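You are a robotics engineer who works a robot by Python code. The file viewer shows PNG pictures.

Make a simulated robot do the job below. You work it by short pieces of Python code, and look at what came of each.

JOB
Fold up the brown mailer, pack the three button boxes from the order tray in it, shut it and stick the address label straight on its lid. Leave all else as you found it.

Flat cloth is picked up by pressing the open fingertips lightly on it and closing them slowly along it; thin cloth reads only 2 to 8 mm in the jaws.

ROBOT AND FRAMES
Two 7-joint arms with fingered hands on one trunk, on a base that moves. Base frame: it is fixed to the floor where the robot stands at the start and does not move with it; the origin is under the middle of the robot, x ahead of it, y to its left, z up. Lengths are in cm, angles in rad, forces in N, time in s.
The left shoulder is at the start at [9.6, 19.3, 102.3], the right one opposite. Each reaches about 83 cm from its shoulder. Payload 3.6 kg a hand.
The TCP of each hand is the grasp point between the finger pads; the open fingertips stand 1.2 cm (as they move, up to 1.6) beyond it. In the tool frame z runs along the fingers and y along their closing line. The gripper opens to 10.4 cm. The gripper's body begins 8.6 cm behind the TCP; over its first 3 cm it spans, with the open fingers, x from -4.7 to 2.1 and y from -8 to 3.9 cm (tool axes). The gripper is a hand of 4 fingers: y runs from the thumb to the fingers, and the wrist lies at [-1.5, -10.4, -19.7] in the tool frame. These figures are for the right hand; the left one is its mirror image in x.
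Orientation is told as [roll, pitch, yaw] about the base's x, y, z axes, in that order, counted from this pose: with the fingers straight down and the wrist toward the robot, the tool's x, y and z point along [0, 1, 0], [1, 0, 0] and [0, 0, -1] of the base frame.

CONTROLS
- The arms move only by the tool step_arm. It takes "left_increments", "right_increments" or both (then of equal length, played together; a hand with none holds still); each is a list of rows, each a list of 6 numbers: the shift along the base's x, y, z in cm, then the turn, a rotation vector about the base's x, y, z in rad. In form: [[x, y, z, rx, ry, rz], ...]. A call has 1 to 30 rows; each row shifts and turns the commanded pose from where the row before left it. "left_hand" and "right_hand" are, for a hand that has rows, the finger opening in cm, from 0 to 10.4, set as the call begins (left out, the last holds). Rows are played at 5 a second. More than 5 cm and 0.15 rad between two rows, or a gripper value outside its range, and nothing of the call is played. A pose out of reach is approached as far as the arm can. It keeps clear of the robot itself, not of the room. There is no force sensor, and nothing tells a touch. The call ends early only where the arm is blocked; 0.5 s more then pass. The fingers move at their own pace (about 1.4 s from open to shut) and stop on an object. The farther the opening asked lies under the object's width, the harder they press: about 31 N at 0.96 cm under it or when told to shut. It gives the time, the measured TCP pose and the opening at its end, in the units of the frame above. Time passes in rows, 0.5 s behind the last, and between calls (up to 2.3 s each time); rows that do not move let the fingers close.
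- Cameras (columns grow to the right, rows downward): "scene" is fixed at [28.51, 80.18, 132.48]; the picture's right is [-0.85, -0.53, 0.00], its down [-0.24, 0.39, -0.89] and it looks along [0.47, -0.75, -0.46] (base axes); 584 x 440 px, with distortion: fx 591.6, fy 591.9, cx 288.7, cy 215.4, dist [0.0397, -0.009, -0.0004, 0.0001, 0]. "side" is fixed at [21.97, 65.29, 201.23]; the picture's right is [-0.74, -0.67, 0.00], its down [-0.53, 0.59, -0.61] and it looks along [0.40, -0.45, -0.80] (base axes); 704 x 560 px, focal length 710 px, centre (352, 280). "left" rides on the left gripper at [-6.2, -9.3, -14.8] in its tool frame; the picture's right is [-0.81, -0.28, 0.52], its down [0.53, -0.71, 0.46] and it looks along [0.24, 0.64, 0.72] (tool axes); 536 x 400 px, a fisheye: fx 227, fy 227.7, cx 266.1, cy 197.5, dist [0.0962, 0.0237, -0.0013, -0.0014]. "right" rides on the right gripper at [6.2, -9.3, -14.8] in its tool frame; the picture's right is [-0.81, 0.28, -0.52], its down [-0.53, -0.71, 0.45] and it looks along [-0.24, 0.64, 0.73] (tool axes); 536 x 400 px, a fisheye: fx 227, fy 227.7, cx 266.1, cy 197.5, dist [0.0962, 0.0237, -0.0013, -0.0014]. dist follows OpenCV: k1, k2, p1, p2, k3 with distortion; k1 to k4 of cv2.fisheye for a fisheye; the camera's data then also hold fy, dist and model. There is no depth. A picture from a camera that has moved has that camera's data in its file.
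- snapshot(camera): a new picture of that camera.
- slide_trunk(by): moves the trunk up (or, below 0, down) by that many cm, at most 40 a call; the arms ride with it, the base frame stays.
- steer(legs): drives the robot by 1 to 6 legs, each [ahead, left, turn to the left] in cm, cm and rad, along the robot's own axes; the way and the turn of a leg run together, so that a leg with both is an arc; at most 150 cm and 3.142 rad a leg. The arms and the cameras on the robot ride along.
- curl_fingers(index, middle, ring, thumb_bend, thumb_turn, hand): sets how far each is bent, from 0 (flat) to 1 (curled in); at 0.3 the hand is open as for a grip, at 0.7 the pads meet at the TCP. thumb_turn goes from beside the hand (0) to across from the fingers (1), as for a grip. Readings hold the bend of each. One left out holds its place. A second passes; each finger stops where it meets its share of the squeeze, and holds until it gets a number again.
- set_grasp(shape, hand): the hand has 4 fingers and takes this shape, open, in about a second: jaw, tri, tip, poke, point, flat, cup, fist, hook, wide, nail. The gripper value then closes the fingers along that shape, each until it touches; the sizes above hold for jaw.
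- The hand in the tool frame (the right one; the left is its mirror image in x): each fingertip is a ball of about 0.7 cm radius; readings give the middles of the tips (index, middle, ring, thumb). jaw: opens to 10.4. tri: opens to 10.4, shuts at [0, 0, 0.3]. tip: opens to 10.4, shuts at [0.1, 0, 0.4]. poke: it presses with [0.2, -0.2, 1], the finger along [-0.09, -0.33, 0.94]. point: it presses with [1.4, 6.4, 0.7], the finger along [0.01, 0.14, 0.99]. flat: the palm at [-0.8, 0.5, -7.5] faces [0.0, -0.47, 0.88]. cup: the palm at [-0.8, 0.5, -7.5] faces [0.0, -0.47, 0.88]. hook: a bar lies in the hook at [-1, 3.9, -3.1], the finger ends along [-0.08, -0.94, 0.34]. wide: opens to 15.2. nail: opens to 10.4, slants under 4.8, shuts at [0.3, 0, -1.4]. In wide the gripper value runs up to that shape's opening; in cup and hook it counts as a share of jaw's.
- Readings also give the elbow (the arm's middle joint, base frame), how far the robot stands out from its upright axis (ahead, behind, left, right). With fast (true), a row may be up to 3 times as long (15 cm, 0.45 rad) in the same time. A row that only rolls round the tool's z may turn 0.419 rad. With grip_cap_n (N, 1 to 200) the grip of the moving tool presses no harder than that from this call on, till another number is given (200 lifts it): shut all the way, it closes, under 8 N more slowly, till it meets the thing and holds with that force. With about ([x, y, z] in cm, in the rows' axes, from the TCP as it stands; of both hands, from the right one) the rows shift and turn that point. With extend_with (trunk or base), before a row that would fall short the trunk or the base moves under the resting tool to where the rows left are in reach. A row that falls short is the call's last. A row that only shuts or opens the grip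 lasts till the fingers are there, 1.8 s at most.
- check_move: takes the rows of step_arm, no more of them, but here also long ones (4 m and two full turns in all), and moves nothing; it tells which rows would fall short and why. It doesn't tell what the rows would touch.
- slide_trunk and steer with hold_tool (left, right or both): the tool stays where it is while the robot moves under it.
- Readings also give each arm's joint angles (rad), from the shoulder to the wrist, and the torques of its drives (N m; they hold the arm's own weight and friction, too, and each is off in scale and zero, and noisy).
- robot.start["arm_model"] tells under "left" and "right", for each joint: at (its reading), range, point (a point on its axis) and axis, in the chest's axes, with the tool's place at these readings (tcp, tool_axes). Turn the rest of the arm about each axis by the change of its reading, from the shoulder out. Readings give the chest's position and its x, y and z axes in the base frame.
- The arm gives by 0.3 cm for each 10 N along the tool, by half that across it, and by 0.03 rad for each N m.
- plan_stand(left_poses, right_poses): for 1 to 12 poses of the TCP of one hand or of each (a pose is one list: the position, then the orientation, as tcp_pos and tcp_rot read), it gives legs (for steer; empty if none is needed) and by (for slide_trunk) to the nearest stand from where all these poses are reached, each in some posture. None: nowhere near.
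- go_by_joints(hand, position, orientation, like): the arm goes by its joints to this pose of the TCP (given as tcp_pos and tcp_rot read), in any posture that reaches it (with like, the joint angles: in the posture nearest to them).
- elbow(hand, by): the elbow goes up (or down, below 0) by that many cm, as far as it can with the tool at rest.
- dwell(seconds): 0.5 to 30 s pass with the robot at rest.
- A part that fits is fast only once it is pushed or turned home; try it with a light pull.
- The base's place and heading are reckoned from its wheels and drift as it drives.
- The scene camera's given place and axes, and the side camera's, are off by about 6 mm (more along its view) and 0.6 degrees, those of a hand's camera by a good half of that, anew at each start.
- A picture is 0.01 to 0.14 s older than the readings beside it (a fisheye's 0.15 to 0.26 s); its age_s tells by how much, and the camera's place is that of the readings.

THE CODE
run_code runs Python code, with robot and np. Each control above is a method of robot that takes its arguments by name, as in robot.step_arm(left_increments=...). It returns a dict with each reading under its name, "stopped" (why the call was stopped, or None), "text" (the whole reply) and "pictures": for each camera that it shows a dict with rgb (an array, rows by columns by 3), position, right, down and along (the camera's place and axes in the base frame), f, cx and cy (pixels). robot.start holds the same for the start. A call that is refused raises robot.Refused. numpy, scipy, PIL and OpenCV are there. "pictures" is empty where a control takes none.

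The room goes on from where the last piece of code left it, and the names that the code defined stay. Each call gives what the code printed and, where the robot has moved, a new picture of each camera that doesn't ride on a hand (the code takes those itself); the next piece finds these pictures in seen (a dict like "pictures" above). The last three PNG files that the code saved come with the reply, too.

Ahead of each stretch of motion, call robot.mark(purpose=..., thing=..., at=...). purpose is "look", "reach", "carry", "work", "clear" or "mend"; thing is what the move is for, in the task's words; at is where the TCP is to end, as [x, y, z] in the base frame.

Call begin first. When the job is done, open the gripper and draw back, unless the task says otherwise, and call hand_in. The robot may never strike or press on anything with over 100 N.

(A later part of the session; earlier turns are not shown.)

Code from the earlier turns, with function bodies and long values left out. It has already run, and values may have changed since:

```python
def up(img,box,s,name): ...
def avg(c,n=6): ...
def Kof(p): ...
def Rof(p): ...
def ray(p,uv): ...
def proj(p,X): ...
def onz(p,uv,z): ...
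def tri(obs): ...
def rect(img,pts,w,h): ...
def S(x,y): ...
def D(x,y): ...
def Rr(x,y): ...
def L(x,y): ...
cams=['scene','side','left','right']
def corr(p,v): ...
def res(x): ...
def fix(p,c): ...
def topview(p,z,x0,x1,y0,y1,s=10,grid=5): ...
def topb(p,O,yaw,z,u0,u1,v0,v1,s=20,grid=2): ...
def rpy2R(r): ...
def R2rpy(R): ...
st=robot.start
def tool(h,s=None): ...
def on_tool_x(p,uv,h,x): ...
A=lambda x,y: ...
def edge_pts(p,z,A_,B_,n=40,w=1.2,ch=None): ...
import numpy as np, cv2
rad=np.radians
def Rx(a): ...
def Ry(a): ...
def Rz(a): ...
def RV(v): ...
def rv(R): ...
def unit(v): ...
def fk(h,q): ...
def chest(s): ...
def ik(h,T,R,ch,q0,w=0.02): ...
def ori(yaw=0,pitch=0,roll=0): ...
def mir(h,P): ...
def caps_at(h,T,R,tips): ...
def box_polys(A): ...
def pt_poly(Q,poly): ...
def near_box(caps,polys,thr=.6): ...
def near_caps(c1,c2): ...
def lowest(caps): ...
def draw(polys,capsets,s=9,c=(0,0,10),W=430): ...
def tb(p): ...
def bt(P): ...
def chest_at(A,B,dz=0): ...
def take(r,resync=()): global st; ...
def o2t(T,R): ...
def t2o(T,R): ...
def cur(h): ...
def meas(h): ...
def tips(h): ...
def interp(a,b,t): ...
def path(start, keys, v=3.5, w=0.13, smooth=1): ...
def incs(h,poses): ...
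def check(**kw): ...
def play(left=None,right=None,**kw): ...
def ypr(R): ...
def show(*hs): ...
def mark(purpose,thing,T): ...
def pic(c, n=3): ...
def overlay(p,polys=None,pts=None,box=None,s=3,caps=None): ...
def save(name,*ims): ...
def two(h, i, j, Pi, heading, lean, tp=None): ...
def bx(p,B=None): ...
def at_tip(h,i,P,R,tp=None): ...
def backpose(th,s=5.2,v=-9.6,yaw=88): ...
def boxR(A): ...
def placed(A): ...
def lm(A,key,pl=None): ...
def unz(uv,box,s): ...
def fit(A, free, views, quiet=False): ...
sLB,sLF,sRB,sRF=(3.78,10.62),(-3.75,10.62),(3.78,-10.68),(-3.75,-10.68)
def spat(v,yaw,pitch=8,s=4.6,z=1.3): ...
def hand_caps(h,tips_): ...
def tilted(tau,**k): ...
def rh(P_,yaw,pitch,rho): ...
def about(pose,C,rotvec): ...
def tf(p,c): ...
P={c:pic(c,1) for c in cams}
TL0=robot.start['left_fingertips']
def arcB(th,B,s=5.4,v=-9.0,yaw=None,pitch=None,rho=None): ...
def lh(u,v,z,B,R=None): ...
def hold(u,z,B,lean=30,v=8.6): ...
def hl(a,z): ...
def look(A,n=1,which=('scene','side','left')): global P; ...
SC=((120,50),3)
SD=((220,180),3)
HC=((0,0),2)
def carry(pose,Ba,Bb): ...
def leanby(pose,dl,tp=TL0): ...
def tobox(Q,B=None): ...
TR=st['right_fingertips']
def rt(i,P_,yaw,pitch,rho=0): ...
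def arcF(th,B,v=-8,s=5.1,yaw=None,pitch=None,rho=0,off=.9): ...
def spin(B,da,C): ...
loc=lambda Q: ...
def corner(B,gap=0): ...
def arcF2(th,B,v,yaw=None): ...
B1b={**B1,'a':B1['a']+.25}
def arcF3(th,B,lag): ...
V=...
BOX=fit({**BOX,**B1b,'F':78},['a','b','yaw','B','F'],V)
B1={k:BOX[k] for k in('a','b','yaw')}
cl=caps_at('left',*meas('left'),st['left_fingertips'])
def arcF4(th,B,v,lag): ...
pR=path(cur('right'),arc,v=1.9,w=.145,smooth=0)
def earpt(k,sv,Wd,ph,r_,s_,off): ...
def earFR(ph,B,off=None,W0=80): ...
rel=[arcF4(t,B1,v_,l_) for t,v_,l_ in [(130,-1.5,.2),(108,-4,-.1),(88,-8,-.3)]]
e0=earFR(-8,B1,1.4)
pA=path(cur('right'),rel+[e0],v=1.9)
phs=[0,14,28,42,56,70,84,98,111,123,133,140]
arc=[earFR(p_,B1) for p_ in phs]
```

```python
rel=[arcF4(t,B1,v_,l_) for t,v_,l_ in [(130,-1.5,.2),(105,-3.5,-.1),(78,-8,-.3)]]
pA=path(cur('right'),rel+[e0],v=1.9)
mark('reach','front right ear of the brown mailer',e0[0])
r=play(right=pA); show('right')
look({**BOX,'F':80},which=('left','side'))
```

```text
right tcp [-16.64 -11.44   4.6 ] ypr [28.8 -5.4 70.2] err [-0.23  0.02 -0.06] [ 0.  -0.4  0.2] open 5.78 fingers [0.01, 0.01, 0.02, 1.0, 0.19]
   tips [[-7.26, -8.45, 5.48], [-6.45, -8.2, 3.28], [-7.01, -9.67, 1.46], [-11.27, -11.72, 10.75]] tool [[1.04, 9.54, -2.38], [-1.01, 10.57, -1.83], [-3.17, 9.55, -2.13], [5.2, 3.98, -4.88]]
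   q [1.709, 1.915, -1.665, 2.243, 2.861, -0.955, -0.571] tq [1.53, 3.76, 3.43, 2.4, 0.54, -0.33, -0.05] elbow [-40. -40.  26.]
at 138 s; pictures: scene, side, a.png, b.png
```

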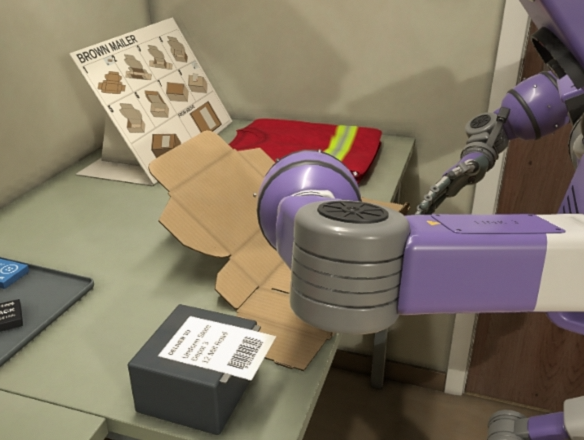

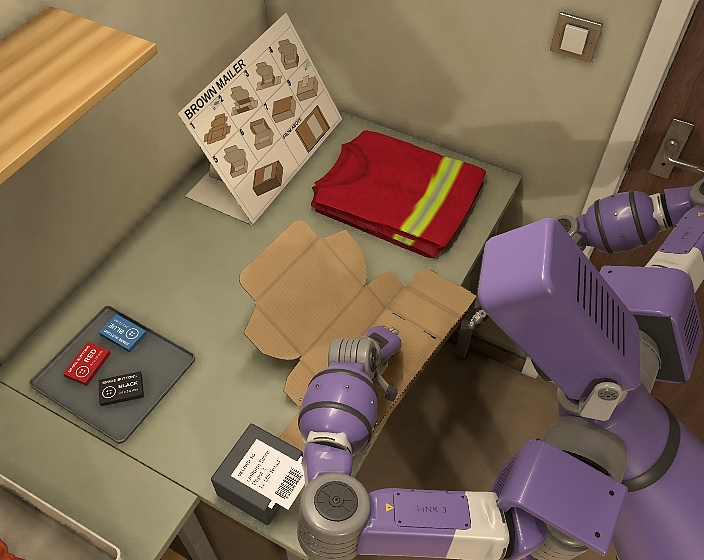

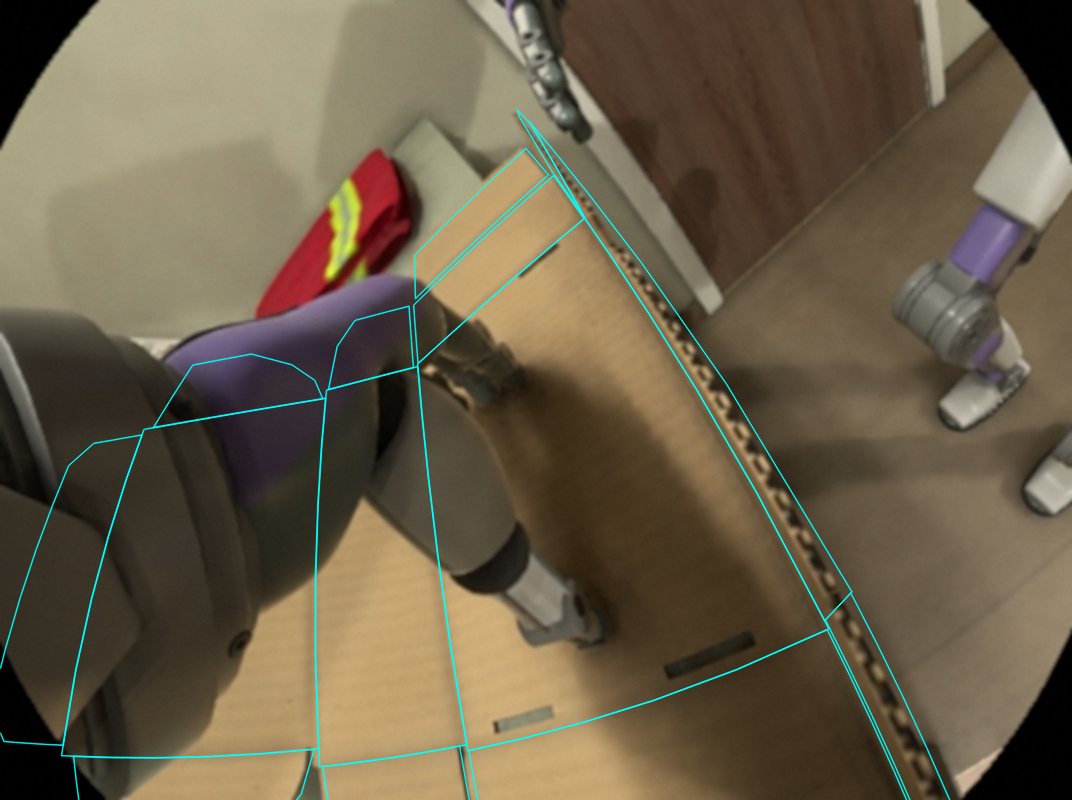

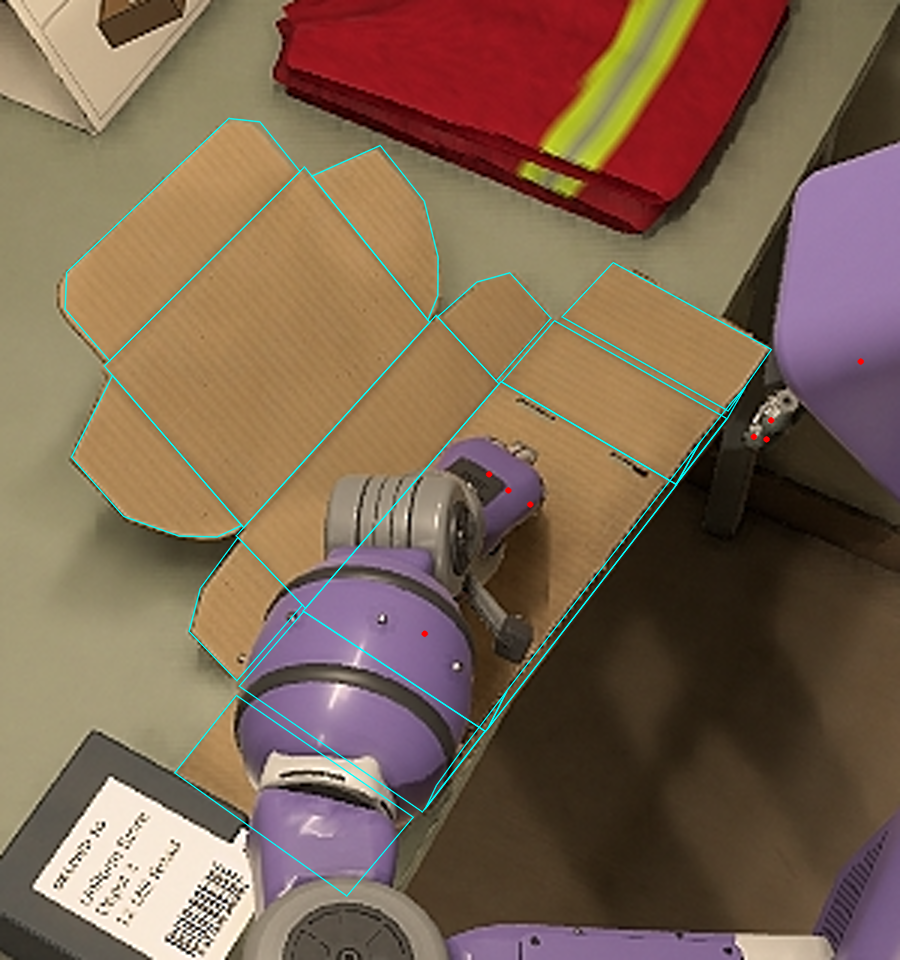

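```python
BOX['F']=84
arc=[earFR(p_,B1,W0=84) for p_ in phs]
pR=path(cur('right'),arc,v=1.6,smooth=0)
mark('work','front right ear of the brown mailer: fold it in',pR[-1][0])
r=play(right=pR); show('right'); print(tobox(tips('right')).round(1))
look({**BOX,'F':78,'eFR':140},which=('left','side'))
```

```text
right tcp [-8.72 -7.09  5.84] ypr [46.6 -5.6 70.1] err [-0.13  0.04  0.11] [-0.1 -0.3  0.1] open 5.77 fingers [0.01, 0.0, 0.02, 1.0, 0.18]
   tips [[-0.71, -1.35, 6.69], [-0.02, -0.88, 4.48], [-0.11, -2.45, 2.66], [-3.39, -5.64, 11.95]] tool [[1.04, 9.54, -2.38], [-1.01, 10.57, -1.83], [-3.17, 9.55, -2.13], [5.16, 4.09, -4.94]]
   q [1.759, 1.447, -1.447, 1.995, 2.709, -1.114, -0.272] tq [6.95, 2.81, 4.72, 2.22, 0.75, 0.05, -0.12] elbow [-26. -40.  20.]
[[ -5.3  -8.    6.7]
 [ -4.7  -7.4   4.5]
 [ -4.6  -9.    2.7]
 [ -7.4 -12.6  11.9]]
at 143 s; pictures: scene, side, a.png, b.png
```

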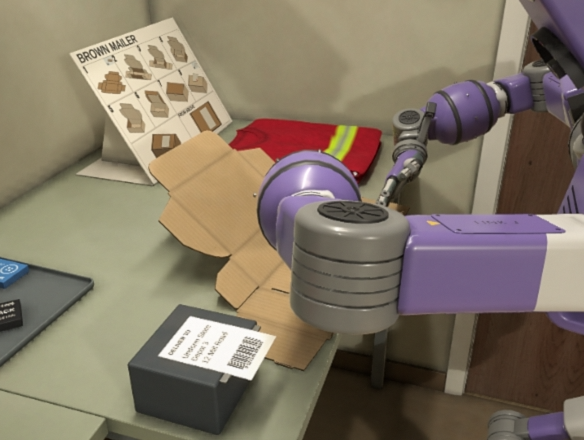

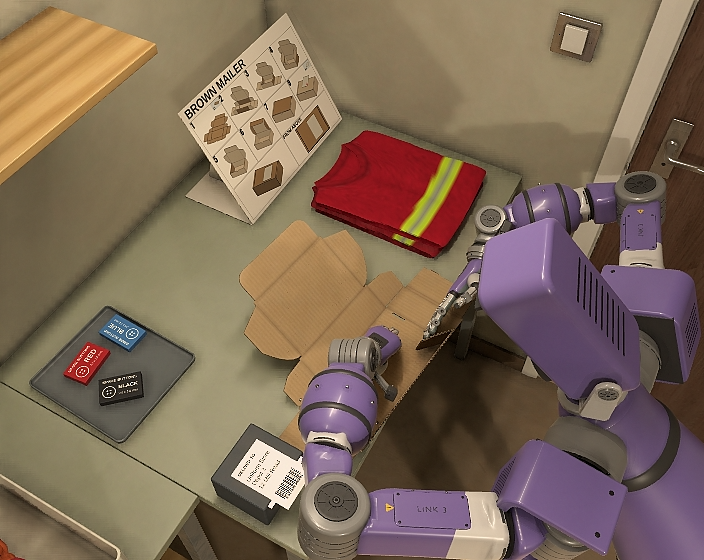

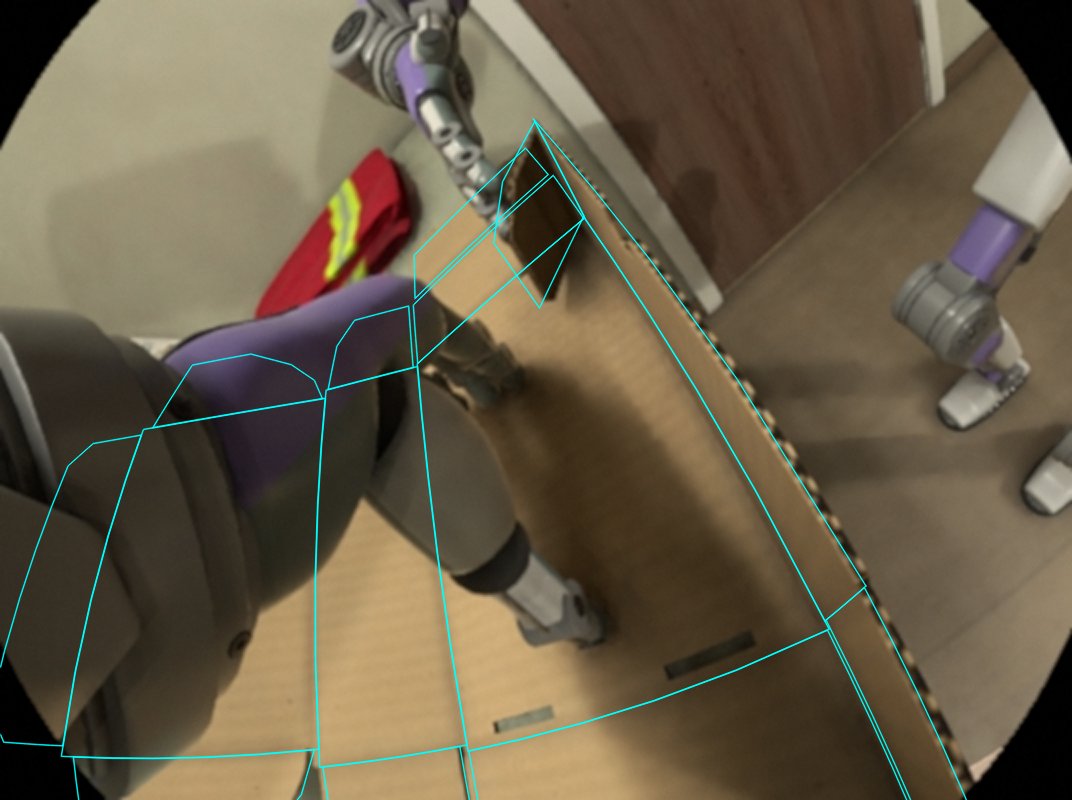

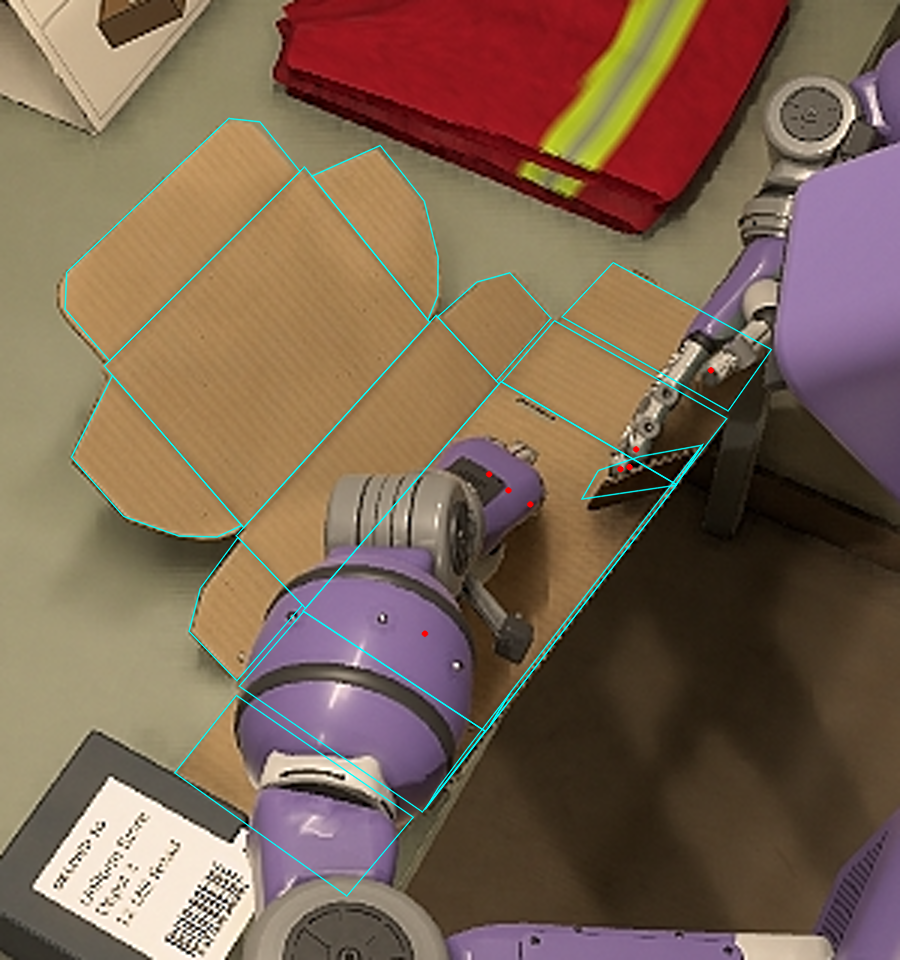

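```python
BOX.update(eFR=82)
def rb(i,p,yaw,pitch,rho,B=None):
    B=B or B1; return rt(i,bx(p,B),yaw+B['yaw'],pitch,rho)
KR=[earFR(115,B1,off=1.0,W0=84),rb(1,[-0.8,-14.5,4.6],88,18,-62),rb(1,[5,-20.5,5.5],88,10,-25),rb(0,[12.6,-21.3,3.6],90,4,6),rb(0,[13.3,-19.5,2.3],92,4,12),rb(0,[13.3,-14,2.0],96,9,28),rb(0,[13.0,-8.5,2.1],102,13,42)]
pR=path(cur('right'),KR,v=2.4,w=.145)
pl=placed(BOX)
for T,R in pR[2:]:
    cs=caps_at('right',T,R,TR)
    over=[min(a[2],b[2])-r_ for n,a,b,r_ in cs if min(a[1],b[1])-r_<-21.5 and max(a[0],b[0])+r_>7]
    print(tobox(T+R@TR[0]).round(1),lowest(cs),'shirt',round(min(over+[99]),1),near_box(cs,pl,.3))
print(len(pR)); check(right=pR)
for u_,ln in [(-2,38),(-1.6,36),(-1.2,38)]:
    Lh=hold(u_,.8,B1,lean=ln,v=8.0); c_=caps_at('left',*Lh,TL0)
    print(u_,ln,near_box(c_,{k:v for k,v in placed({**BOX,'B':141,'lid':-15}).items() if k!='base'},.8))
```

```text
[ -3.1 -11.8   6.7] (1.96, 'ring2') shirt 99 {('index2', 'eFR'): -0.3, ('middle2', 'eFR'): -0.7}
[ -2.5 -13.4   6.7] (2.14, 'ring2') shirt 99 {}
[ -1.9 -14.8   6.7] (2.38, 'ring2') shirt 99 {}
[ -1.1 -15.9   6.8] (2.74, 'ring2') shirt 99 {}
[ -0.2 -16.9   6.9] (3.15, 'ring2') shirt 10.3 {}
[  0.6 -17.9   7. ] (3.51, 'ring2') shirt 5.2 {}
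[  1.4 -18.9   6.9] (3.84, 'ring2') shirt 5.6 {}
[  2.2 -20.    6.8] (4.11, 'ring2') shirt 5.9 {}
[  3.1 -20.8   6.6] (4.27, 'ring2') shirt 6.2 {}
[  4.5 -21.    6.3] (4.29, 'ring2') shirt 6.3 {}
[  6.1 -21.    5.9] (4.21, 'ring2') shirt 6.2 {}
[  7.7 -21.    5.4] (3.98, 'middle2') shirt 6.1 {}
[  9.3 -21.1   4.8] (3.6, 'middle2') shirt 6.0 {}
[ 11.  -21.2   4.3] (3.15, 'middle2') shirt 5.5 {}
[ 12.3 -21.    3.6] (2.64, 'middle2') shirt 4.7 {}
[ 12.9 -20.4   3. ] (2.09, 'middle2') shirt 3.9 {}
[ 13.2 -19.2   2.5] (1.72, 'middle2') shirt 3.1 {}
[ 13.3 -17.6   2.3] (1.56, 'index2') shirt 2.5 {}
[ 13.3 -15.8   2.2] (1.46, 'index2') shirt 2.8 {}
[ 13.3 -14.1   2.1] (1.36, 'index2') shirt 2.3 {}
[ 13.2 -12.6   2.1] (1.18, 'thumb3') shirt 2.9 {('middle1', 'dR'): 0.2, ('middle2', 'dR'): 0.3}
[ 13.1 -11.2   2.1] (0.95, 'thumb3') shirt 6.8 {('middle1', 'dR'): -0.3, ('middle2', 'dR'): -0.1, ('ring1', 'dR'): -0.2}
[13.  -9.8  2.1] (0.71, 'thumb3') shirt 6.2 {('index1', 'dR'): -0.0, ('index2', 'B'): 0.3, ('index2', 'eBR'): 0.2, ('index2', 'dR'): 0.0, ('middle1', 'dR'): -0.7, ('middle2', 'lid'): 0.1, ('middle2', 'dR'): -0.2, ('ring1', 'dR'): -0.6, ('ring2', 'dR'): 0.1, ('palm', 'dR'): -0.8}
[13.  -8.8  2.1] (0.52, 'thumb3') shirt 5.9 {('index1', 'dR'): -0.5, ('index2', 'B'): 0.1, ('index2', 'eBR'): 0.2, ('index2', 'lid'): 0.2, ('index2', 'dR'): -0.4, ('middle1', 'lid'): -0.3, ('middle1', 'dR'): -0.8, ('middle2', 'lid'): -0.3, ('middle2', 'dR'): -0.4, ('ring1', 'lid'): -0.2, ('ring1', 'dR'): -0.7, ('ring2', 'lid'): -0.1, ('ring2', 'dR'): -0.1, ('palm', 'dR'): -1.3}
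[13.  -8.5  2.1] (0.46, 'thumb3') shirt 5.7 {('index1', 'dR'): -0.5, ('index2', 'B'): 0.1, ('index2', 'eBR'): 0.2, ('index2', 'lid'): 0.1, ('index2', 'dR'): -0.4, ('middle1', 'lid'): -0.5, ('middle1', 'dR'): -0.8, ('middle2', 'lid'): -0.4, ('middle2', 'dR'): -0.4, ('ring1', 'lid'): -0.3, ('ring1', 'dR'): -0.7, ('ring2', 'lid'): -0.2, ('ring2', 'dR'): -0.1, ('palm', 'dR'): -1.3}
27
right every row is in reach
right fingertips at the last pose, as now bent (base frame): [[79.0, -0.5, 82.2], [79.9, 1.5, 83.2], [81.7, 1.9, 84.6], [79.2, -7.7, 81.4]]
-2 38 {('index1', 'F'): 0.1, ('thumb1', 'F'): -0.5, ('palm', 'F'): -0.6, ('palm', 'lid'): 0.5, ('flange', 'lid'): 0.5, ('flange', 'tuck'): 0.5, ('wrist', 'tuck'): -0.1}
-1.6 36 {('index1', 'F'): 0.7, ('ring1', 'lid'): 0.6, ('ring2', 'lid'): 0.7, ('thumb1', 'F'): 0.1, ('palm', 'F'): -0.2, ('palm', 'lid'): -0.1, ('heel', 'lid'): 0.1, ('flange', 'lid'): -0.3, ('flange', 'dL'): 0.1, ('flange', 'tuck'): -0.3, ('wrist', 'tuck'): -0.9}
-1.2 38 {('ring1', 'lid'): 0.5, ('ring2', 'B'): 0.6, ('ring2', 'lid'): 0.5, ('thumb1', 'F'): 0.1, ('palm', 'F'): -0.3, ('palm', 'lid'): -0.1, ('heel', 'lid'): 0.2, ('flange', 'lid'): -0.1, ('flange', 'dL'): 0.2, ('flange', 'tuck'): -0.1, ('wrist', 'tuck'): -0.7}
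at 145 s; pictures: scene, side
```

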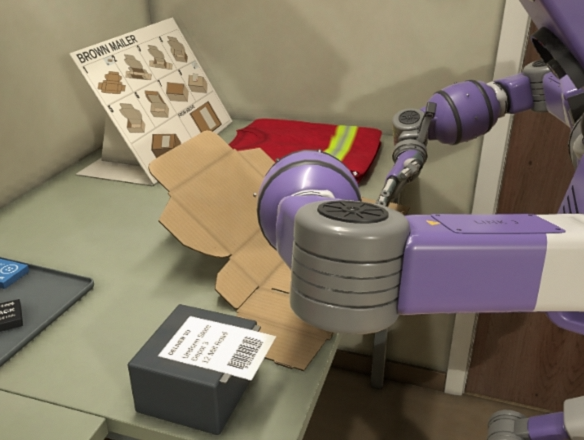

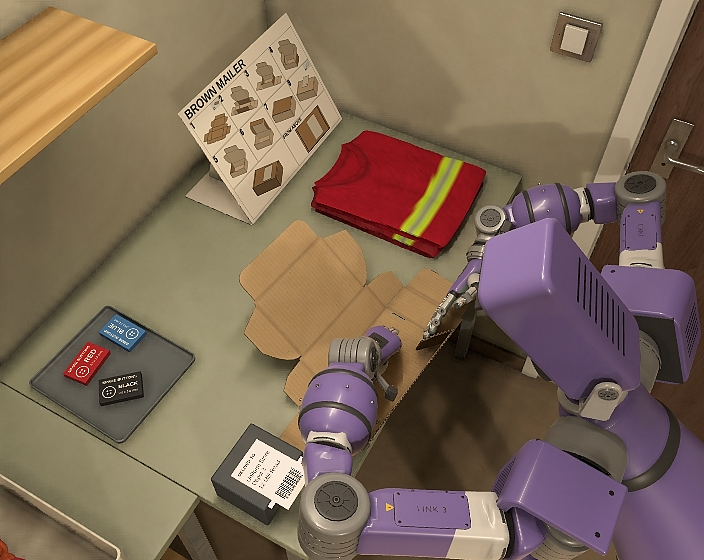

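```python
KR=[earFR(115,B1,off=1.0,W0=84),rb(1,[-0.8,-14.5,4.6],88,18,-62),rb(1,[6,-20.5,6],86,10,-22),rb(0,[14.5,-22,5.6],84,7,14),rb(0,[17,-20,4.6],86,8,26),rb(0,[17,-14.5,3.8],92,11,36),rb(0,[15.8,-8.5,3.4],99,14,45)]
pR=path(cur('right'),KR,v=2.4,w=.145)
for T,R in pR[11:]:
    cs=caps_at('right',T,R,TR)
    over=[min(a[2],b[2])-r_ for n,a,b,r_ in cs if min(a[1],b[1])-r_<-21.5 and max(a[0],b[0])+r_>7]
    print(tobox(T+R@TR[0]).round(1),lowest(cs),'shirt',round(min(over+[99]),1),near_box(cs,pl,.2))
def arcB2(th,B,v,lag):
    t=rad(th); s=5.4; off=.85-lag
    return rb(0,[7.15+s*np.cos(t)+off*np.sin(t),v,.12+s*np.sin(t)-off*np.cos(t)],np.interp(th,[55,90,141],[111,104,101]),np.interp(th,[55,141],[13,8]),np.interp(th,[55,90,141],[58,64,62]),B)
AB=[(55,-3,-.2),(66,0.5,0),(78,1.5,.2),(90,1.5,.45),(102,1.5,.55),(113,1.5,.6),(123,1.5,.7),(131,1.5,.85),(137,1.5,1.0),(141,1.5,1.1)]
arc=[arcB2(t,B1,v_,l_) for t,v_,l_ in AB]
print(len(pR)); check(right=pR+path(pR[-1],arc,v=1.6,smooth=0))
Lh=hold(-1.6,-.8,B1,lean=36,v=8.0); c=cur('left')
pL=path(c,[(c[0]+[0,0,2.3],c[1]),(Lh[0]+[0,0,2.4],Lh[1]),(*Lh,.6)],v=1.2); check(left=pL); print(len(pL))
c_=caps_at('left',Lh[0]+[0,0,1.5],Lh[1],TL0)
for (t,v_,l_),p_ in list(zip(AB,arc))[-4:]:
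    cs=caps_at('right',*p_,TR); print(t,lowest(cs),near_caps(cs,c_),near_box(cs,placed({**BOX,'B':t,'lid':min(7,126-t)}),-.1))
```

```text
[  5.4 -21.1   7. ] (5.19, 'ring2') shirt 7.1 {}
[  6.9 -21.2   6.9] (5.42, 'ring2') shirt 7.4 {}
[  8.4 -21.3   6.7] (5.45, 'middle2') shirt 7.6 {}
[  9.9 -21.4   6.5] (5.4, 'middle2') shirt 5.7 {}
[ 11.4 -21.6   6.3] (5.3, 'middle2') shirt 5.8 {}
[ 13.  -21.8   6. ] (5.15, 'middle2') shirt 5.8 {}
[ 14.3 -21.8   5.6] (4.9, 'index2') shirt 5.8 {}
[ 15.3 -21.3   5.3] (4.58, 'index2') shirt 5.3 {}
[ 16.1 -20.6   5. ] (4.25, 'index2') shirt 4.8 {}
[ 16.8 -19.7   4.6] (3.92, 'index2') shirt 4.2 {}
[ 17.  -18.1   4.4] (3.65, 'index2') shirt 3.7 {}
[ 17.  -16.3   4.1] (3.16, 'thumb3') shirt 3.2 {}
[ 16.9 -14.6   3.9] (2.69, 'thumb3') shirt 3.5 {}
[ 16.7 -13.    3.7] (2.36, 'thumb3') shirt 3.1 {}
[ 16.4 -11.5   3.6] (2.09, 'thumb3') shirt 6.6 {}
[ 16.1 -10.    3.5] (1.82, 'thumb3') shirt 7.0 {('middle1', 'dR'): -0.1, ('ring1', 'dR'): -0.0, ('palm', 'dR'): -0.5}
[15.9 -8.9  3.4] (1.61, 'thumb3') shirt 6.6 {('index1', 'dR'): 0.2, ('middle1', 'dR'): -0.1, ('ring1', 'dR'): -0.1, ('palm', 'dR'): -1.6}
[15.8 -8.5  3.4] (1.54, 'thumb3') shirt 6.5 {('index1', 'dR'): 0.1, ('middle1', 'dR'): -0.1, ('ring1', 'dR'): -0.2, ('palm', 'dR'): -1.6}
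29
right every row is in reach
right fingertips at the last pose, as now bent (base frame): [[67.9, 8.5, 83.4], [68.1, 10.6, 84.6], [69.4, 11.1, 86.5], [69.4, 1.4, 82.8]]
left every row is in reach
left fingertips at the last pose, as now bent (base frame): [[64.4, 2.9, 79.5], [65.7, 3.1, 80.5], [66.9, 3.3, 81.7], [63.0, 14.7, 79.6]]
11
123 (3.15, 'thumb3') (3.3, 'thumb3', 'ring2') {('index2', 'B'): -0.6, ('thumb3', 'B'): -0.3}
131 (2.68, 'thumb3') (2.6, 'thumb3', 'ring2') {('index2', 'B'): -0.7, ('thumb3', 'B'): -0.6}
137 (2.22, 'thumb3') (2.1, 'thumb3', 'ring2') {('index2', 'B'): -0.7, ('thumb3', 'B'): -0.8}
141 (1.89, 'thumb3') (1.8, 'thumb3', 'ring2') {('index2', 'B'): -0.7, ('thumb3', 'B'): -0.7}
at 148 s; pictures: scene, side
```

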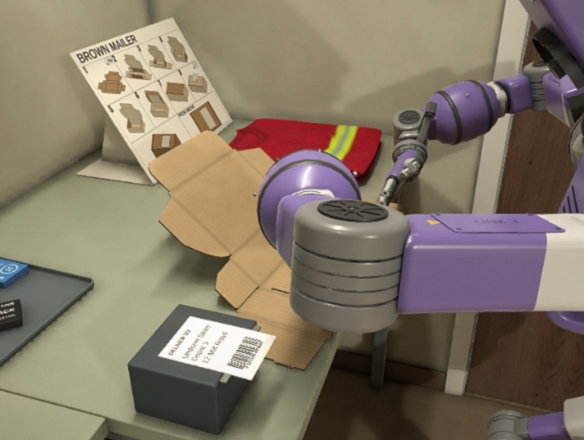

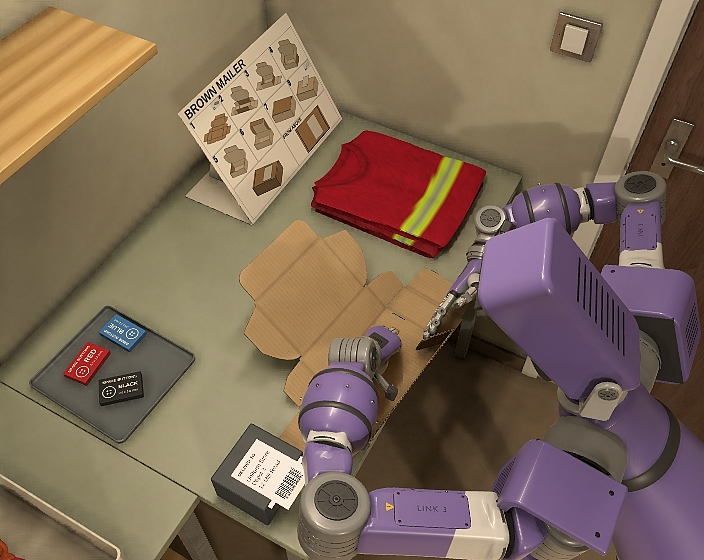

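```python
KR=[earFR(115,B1,off=1.0,W0=84),rb(1,[-0.8,-14.5,4.6],88,18,-62),rb(1,[6,-20.5,6.2],86,10,-22),rb(0,[14.5,-22,6.2],84,7,14),rb(0,[17.2,-20,5.6],86,8,25),rb(0,[17.2,-14,5.0],92,11,35),rb(0,[15.8,-8.5,3.7],99,14,45)]
pR=path(cur('right'),KR,v=2.4,w=.145)
pL2=[c]*7+pL
mark('reach','back wall of the brown mailer',pR[-1][0])
r=play(left=pL2,right=pR); show()
look({**BOX,'B':38},which=('left','side','scene'))
```

```text
left tcp [4.55 8.14 0.86] ypr [-95.    2.8  36.7] err [ 0.21 -0.04  1.27] [-0.6 -0.7 -0.1] open 9.69 jaw [0.29, 0.3, 0.3, 0.34, 1.0]
   tips [[3.7, 2.35, 0.68], [5.17, 2.14, 1.57], [6.27, 2.03, 2.81], [5.25, 14.21, 0.72]] tool [[-0.55, 5.83, 0.17], [1.16, 5.95, 0.35], [2.79, 6.02, 0.01], [0.22, -6.11, -0.03]]
   q [-0.857, 2.403, 1.272, 2.32, 0.679, -0.675, 0.168] tq [3.04, 0.63, -1.79, 1.03, 1.5, -0.5, 0.4] elbow [-7. 48. 24.]
right tcp [ 26.44 -11.86   1.99] ypr [117.7   4.  -40.6] err [-0.16  0.01  0.16] [-0.1 -0.5 -0.1] open 5.78 fingers [0.01, 0.01, 0.02, 1.0, 0.19]
   tips [[19.97, -4.59, 3.79], [21.29, -2.91, 4.69], [23.03, -3.18, 6.33], [18.36, -11.65, 2.7]] tool [[1.04, 9.54, -2.38], [-0.98, 10.48, -1.75], [-3.17, 9.55, -2.13], [5.08, 3.98, -4.91]]
   q [1.936, 0.684, -1.131, 0.81, 2.187, -1.381, -2.286] tq [15.65, 0.77, 3.68, 2.65, 0.74, 0.26, 0.12] elbow [ -7. -27.  17.]
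at 156 s; pictures: scene, side, a.png, b.png, c.png
```

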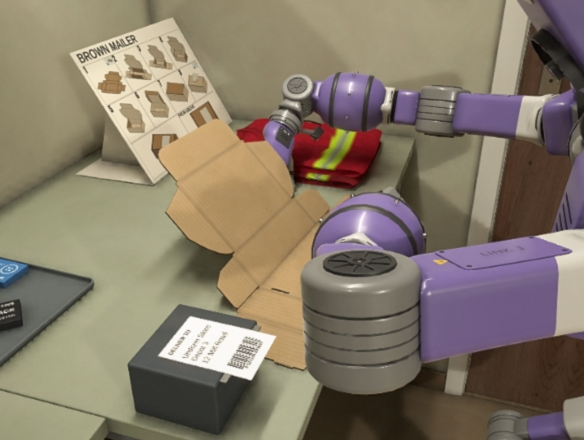

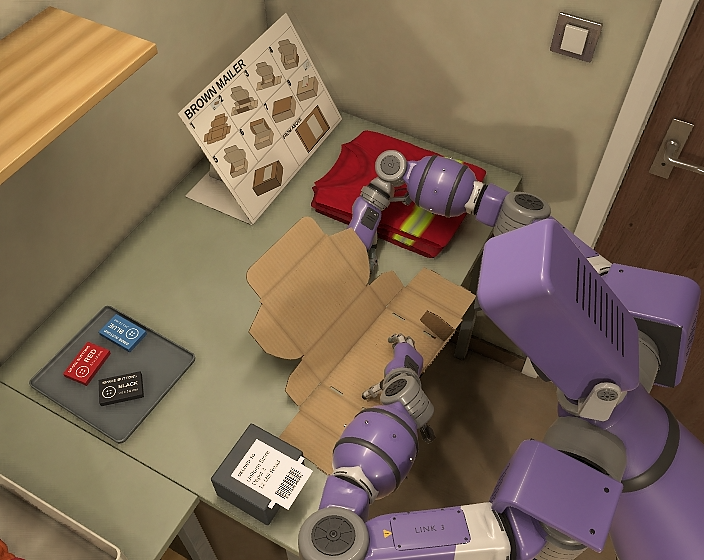

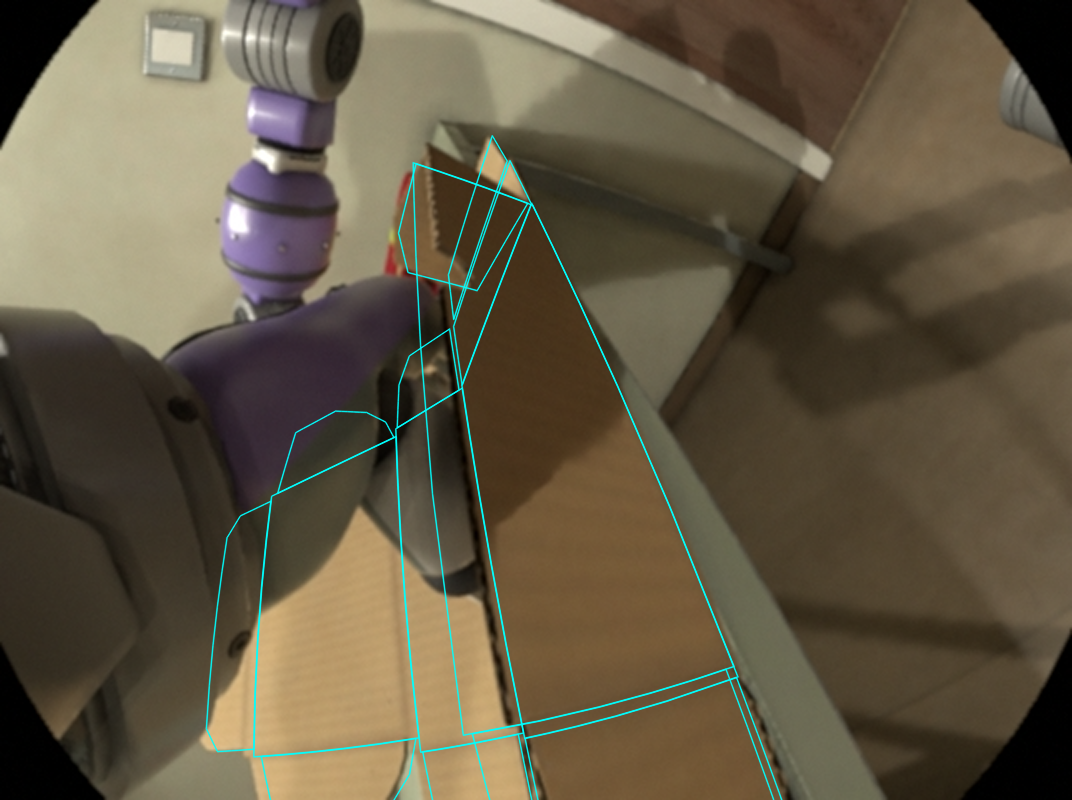

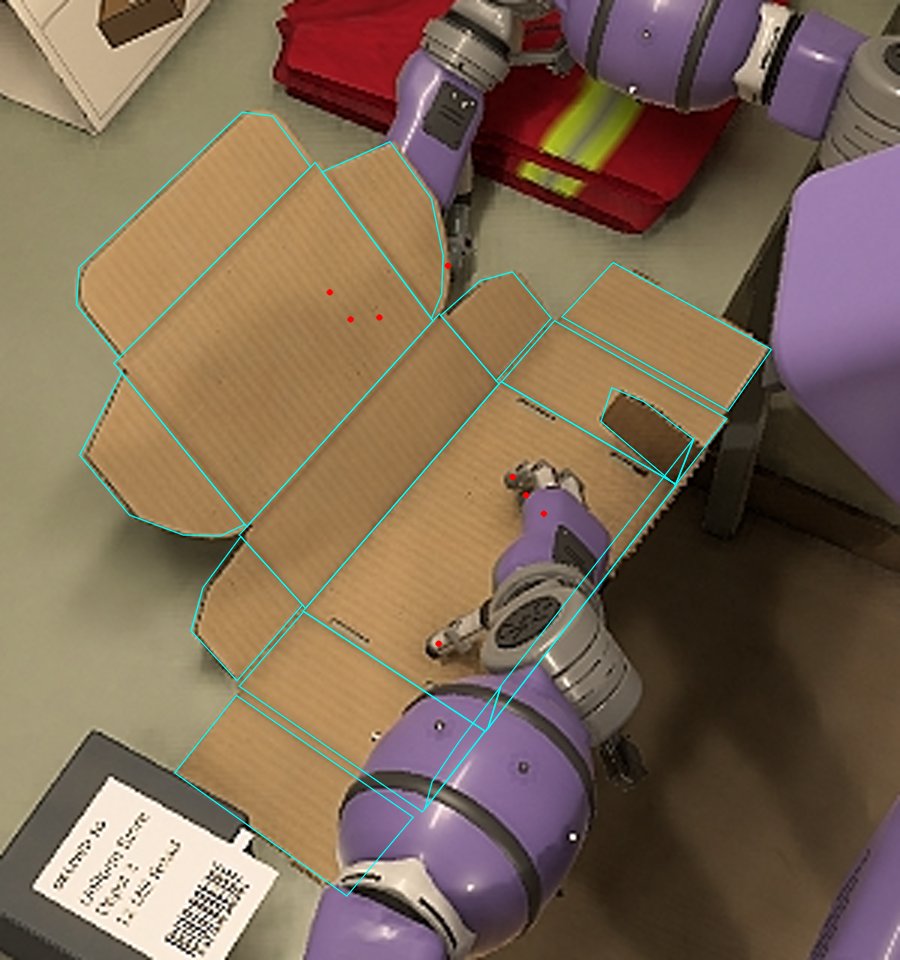

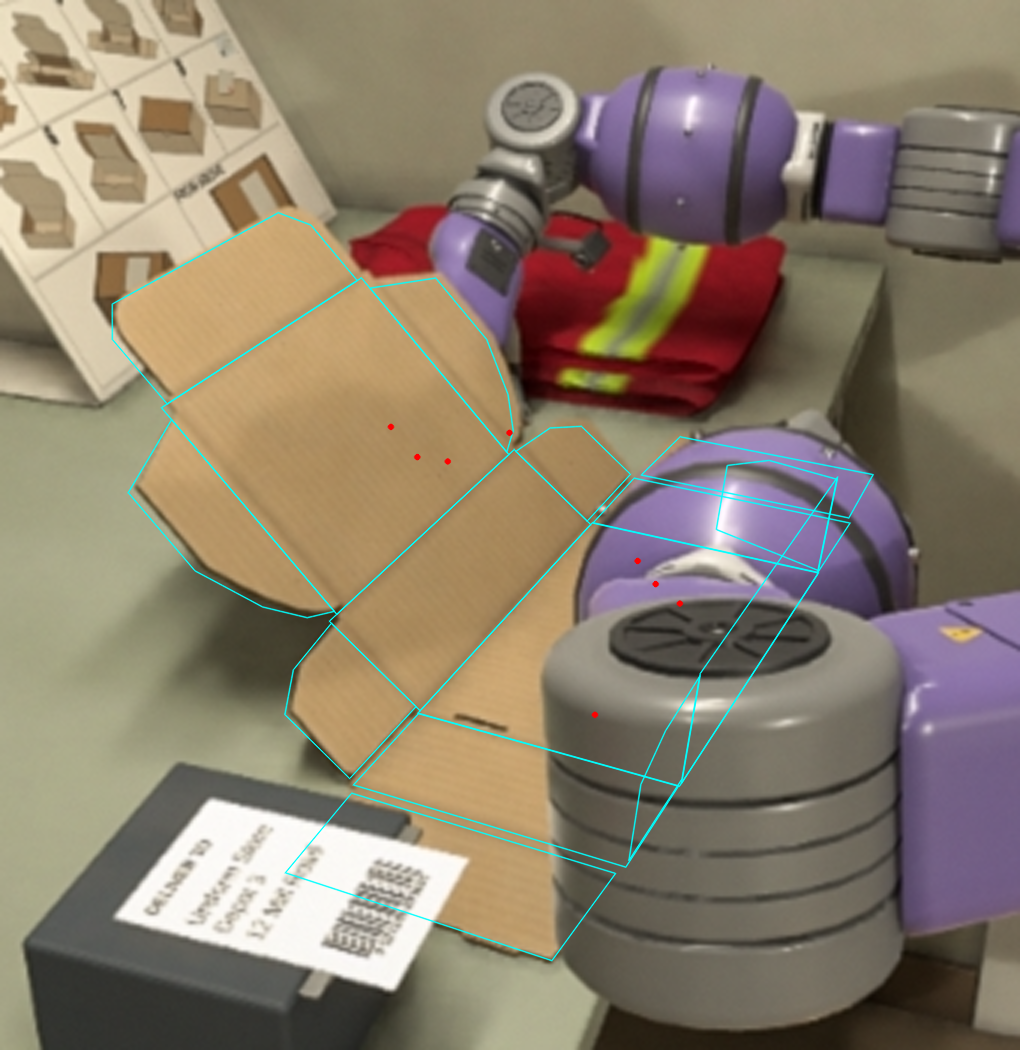

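```python
import inspect
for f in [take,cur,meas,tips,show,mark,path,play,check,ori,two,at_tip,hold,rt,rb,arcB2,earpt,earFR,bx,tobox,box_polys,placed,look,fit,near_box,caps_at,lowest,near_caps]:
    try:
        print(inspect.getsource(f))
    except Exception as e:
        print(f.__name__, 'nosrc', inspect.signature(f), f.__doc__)
print(BOX,B1,AB)
show()
```

```text
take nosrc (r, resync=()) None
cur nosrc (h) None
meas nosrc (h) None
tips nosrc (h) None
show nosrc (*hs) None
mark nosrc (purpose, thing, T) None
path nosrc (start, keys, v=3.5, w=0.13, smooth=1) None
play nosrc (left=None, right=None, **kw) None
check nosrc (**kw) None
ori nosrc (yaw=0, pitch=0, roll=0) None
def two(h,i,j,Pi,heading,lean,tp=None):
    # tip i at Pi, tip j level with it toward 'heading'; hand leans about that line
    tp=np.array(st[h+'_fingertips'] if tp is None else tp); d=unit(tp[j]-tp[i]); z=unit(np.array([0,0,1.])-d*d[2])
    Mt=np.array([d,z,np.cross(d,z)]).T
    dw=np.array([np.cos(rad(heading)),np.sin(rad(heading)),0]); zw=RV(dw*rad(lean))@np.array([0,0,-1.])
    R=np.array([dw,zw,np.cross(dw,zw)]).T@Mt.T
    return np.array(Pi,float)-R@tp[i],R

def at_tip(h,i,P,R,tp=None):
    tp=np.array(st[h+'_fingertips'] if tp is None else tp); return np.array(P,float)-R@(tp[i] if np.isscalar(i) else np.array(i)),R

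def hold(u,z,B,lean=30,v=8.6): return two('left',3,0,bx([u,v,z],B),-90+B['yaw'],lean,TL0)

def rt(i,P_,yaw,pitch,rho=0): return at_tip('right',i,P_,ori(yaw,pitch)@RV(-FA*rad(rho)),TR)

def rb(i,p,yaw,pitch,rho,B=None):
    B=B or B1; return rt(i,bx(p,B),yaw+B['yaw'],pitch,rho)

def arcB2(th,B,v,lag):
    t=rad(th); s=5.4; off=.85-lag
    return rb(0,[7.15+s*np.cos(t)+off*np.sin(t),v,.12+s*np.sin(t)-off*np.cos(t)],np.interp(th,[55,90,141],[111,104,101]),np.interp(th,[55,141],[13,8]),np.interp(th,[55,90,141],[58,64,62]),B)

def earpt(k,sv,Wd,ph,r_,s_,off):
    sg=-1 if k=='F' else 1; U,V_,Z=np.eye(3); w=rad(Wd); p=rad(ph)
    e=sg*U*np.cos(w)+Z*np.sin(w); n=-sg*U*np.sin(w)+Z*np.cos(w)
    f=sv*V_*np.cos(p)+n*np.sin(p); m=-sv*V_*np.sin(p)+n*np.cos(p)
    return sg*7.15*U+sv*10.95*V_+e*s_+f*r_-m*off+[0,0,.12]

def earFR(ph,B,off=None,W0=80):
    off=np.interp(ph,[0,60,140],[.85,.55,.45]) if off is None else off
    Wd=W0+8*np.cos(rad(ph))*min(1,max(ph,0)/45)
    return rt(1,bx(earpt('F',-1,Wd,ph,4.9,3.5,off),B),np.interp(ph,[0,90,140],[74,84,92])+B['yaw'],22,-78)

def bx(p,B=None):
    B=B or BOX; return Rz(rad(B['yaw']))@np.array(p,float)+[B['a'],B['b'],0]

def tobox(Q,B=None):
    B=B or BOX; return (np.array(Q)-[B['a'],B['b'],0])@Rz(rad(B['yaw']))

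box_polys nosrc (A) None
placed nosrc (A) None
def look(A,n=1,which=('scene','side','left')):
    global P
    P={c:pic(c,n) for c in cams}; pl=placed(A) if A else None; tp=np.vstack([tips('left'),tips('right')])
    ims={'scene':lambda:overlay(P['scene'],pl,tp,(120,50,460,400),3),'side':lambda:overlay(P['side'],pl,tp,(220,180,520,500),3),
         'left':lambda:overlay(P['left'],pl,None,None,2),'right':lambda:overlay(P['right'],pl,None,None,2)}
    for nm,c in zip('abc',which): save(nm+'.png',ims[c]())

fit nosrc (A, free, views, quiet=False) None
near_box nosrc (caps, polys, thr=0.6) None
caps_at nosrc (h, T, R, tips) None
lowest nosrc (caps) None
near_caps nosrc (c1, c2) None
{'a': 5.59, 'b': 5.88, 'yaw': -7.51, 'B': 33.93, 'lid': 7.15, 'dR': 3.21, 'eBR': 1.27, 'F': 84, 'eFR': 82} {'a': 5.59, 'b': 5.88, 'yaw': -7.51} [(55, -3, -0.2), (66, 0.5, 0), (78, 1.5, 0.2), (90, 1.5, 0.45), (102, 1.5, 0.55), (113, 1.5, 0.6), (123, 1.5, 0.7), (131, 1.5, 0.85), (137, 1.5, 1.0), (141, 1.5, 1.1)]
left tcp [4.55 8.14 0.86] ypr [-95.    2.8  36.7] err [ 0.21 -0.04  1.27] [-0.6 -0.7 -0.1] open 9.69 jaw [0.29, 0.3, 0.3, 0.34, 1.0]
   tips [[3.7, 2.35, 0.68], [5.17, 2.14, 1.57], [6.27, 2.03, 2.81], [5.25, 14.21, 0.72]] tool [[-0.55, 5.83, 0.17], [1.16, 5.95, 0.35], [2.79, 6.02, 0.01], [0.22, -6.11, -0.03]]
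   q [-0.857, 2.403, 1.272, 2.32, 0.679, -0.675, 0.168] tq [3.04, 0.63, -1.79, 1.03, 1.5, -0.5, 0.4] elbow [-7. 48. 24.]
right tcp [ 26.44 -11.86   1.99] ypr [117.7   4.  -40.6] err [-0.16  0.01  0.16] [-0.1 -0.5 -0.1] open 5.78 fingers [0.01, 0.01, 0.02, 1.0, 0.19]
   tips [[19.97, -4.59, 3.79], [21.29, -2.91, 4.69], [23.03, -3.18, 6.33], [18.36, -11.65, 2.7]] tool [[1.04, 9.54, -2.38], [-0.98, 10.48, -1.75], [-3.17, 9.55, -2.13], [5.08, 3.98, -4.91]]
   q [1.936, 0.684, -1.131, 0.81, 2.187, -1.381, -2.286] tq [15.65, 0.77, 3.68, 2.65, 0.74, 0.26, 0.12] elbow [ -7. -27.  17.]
at 156 s; pictures: none, as the robot has not moved
```

```python
look(BOX,which=('scene','side','right'))
import linecache
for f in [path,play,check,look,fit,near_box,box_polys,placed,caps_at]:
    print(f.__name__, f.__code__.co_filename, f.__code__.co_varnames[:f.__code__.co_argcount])
print(cams, SC, SD, HC)
print(list(box_polys(BOX).keys()))
```

```text
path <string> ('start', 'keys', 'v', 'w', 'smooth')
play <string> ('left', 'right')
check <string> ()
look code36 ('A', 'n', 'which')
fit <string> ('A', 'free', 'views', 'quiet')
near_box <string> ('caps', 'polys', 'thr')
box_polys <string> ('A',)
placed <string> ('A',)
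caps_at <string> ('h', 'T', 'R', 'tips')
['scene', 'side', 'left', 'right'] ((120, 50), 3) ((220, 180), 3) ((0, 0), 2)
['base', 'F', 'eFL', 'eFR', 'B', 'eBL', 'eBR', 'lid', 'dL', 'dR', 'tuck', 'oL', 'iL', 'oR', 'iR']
at 160 s; pictures: a.png, b.png, c.png
```

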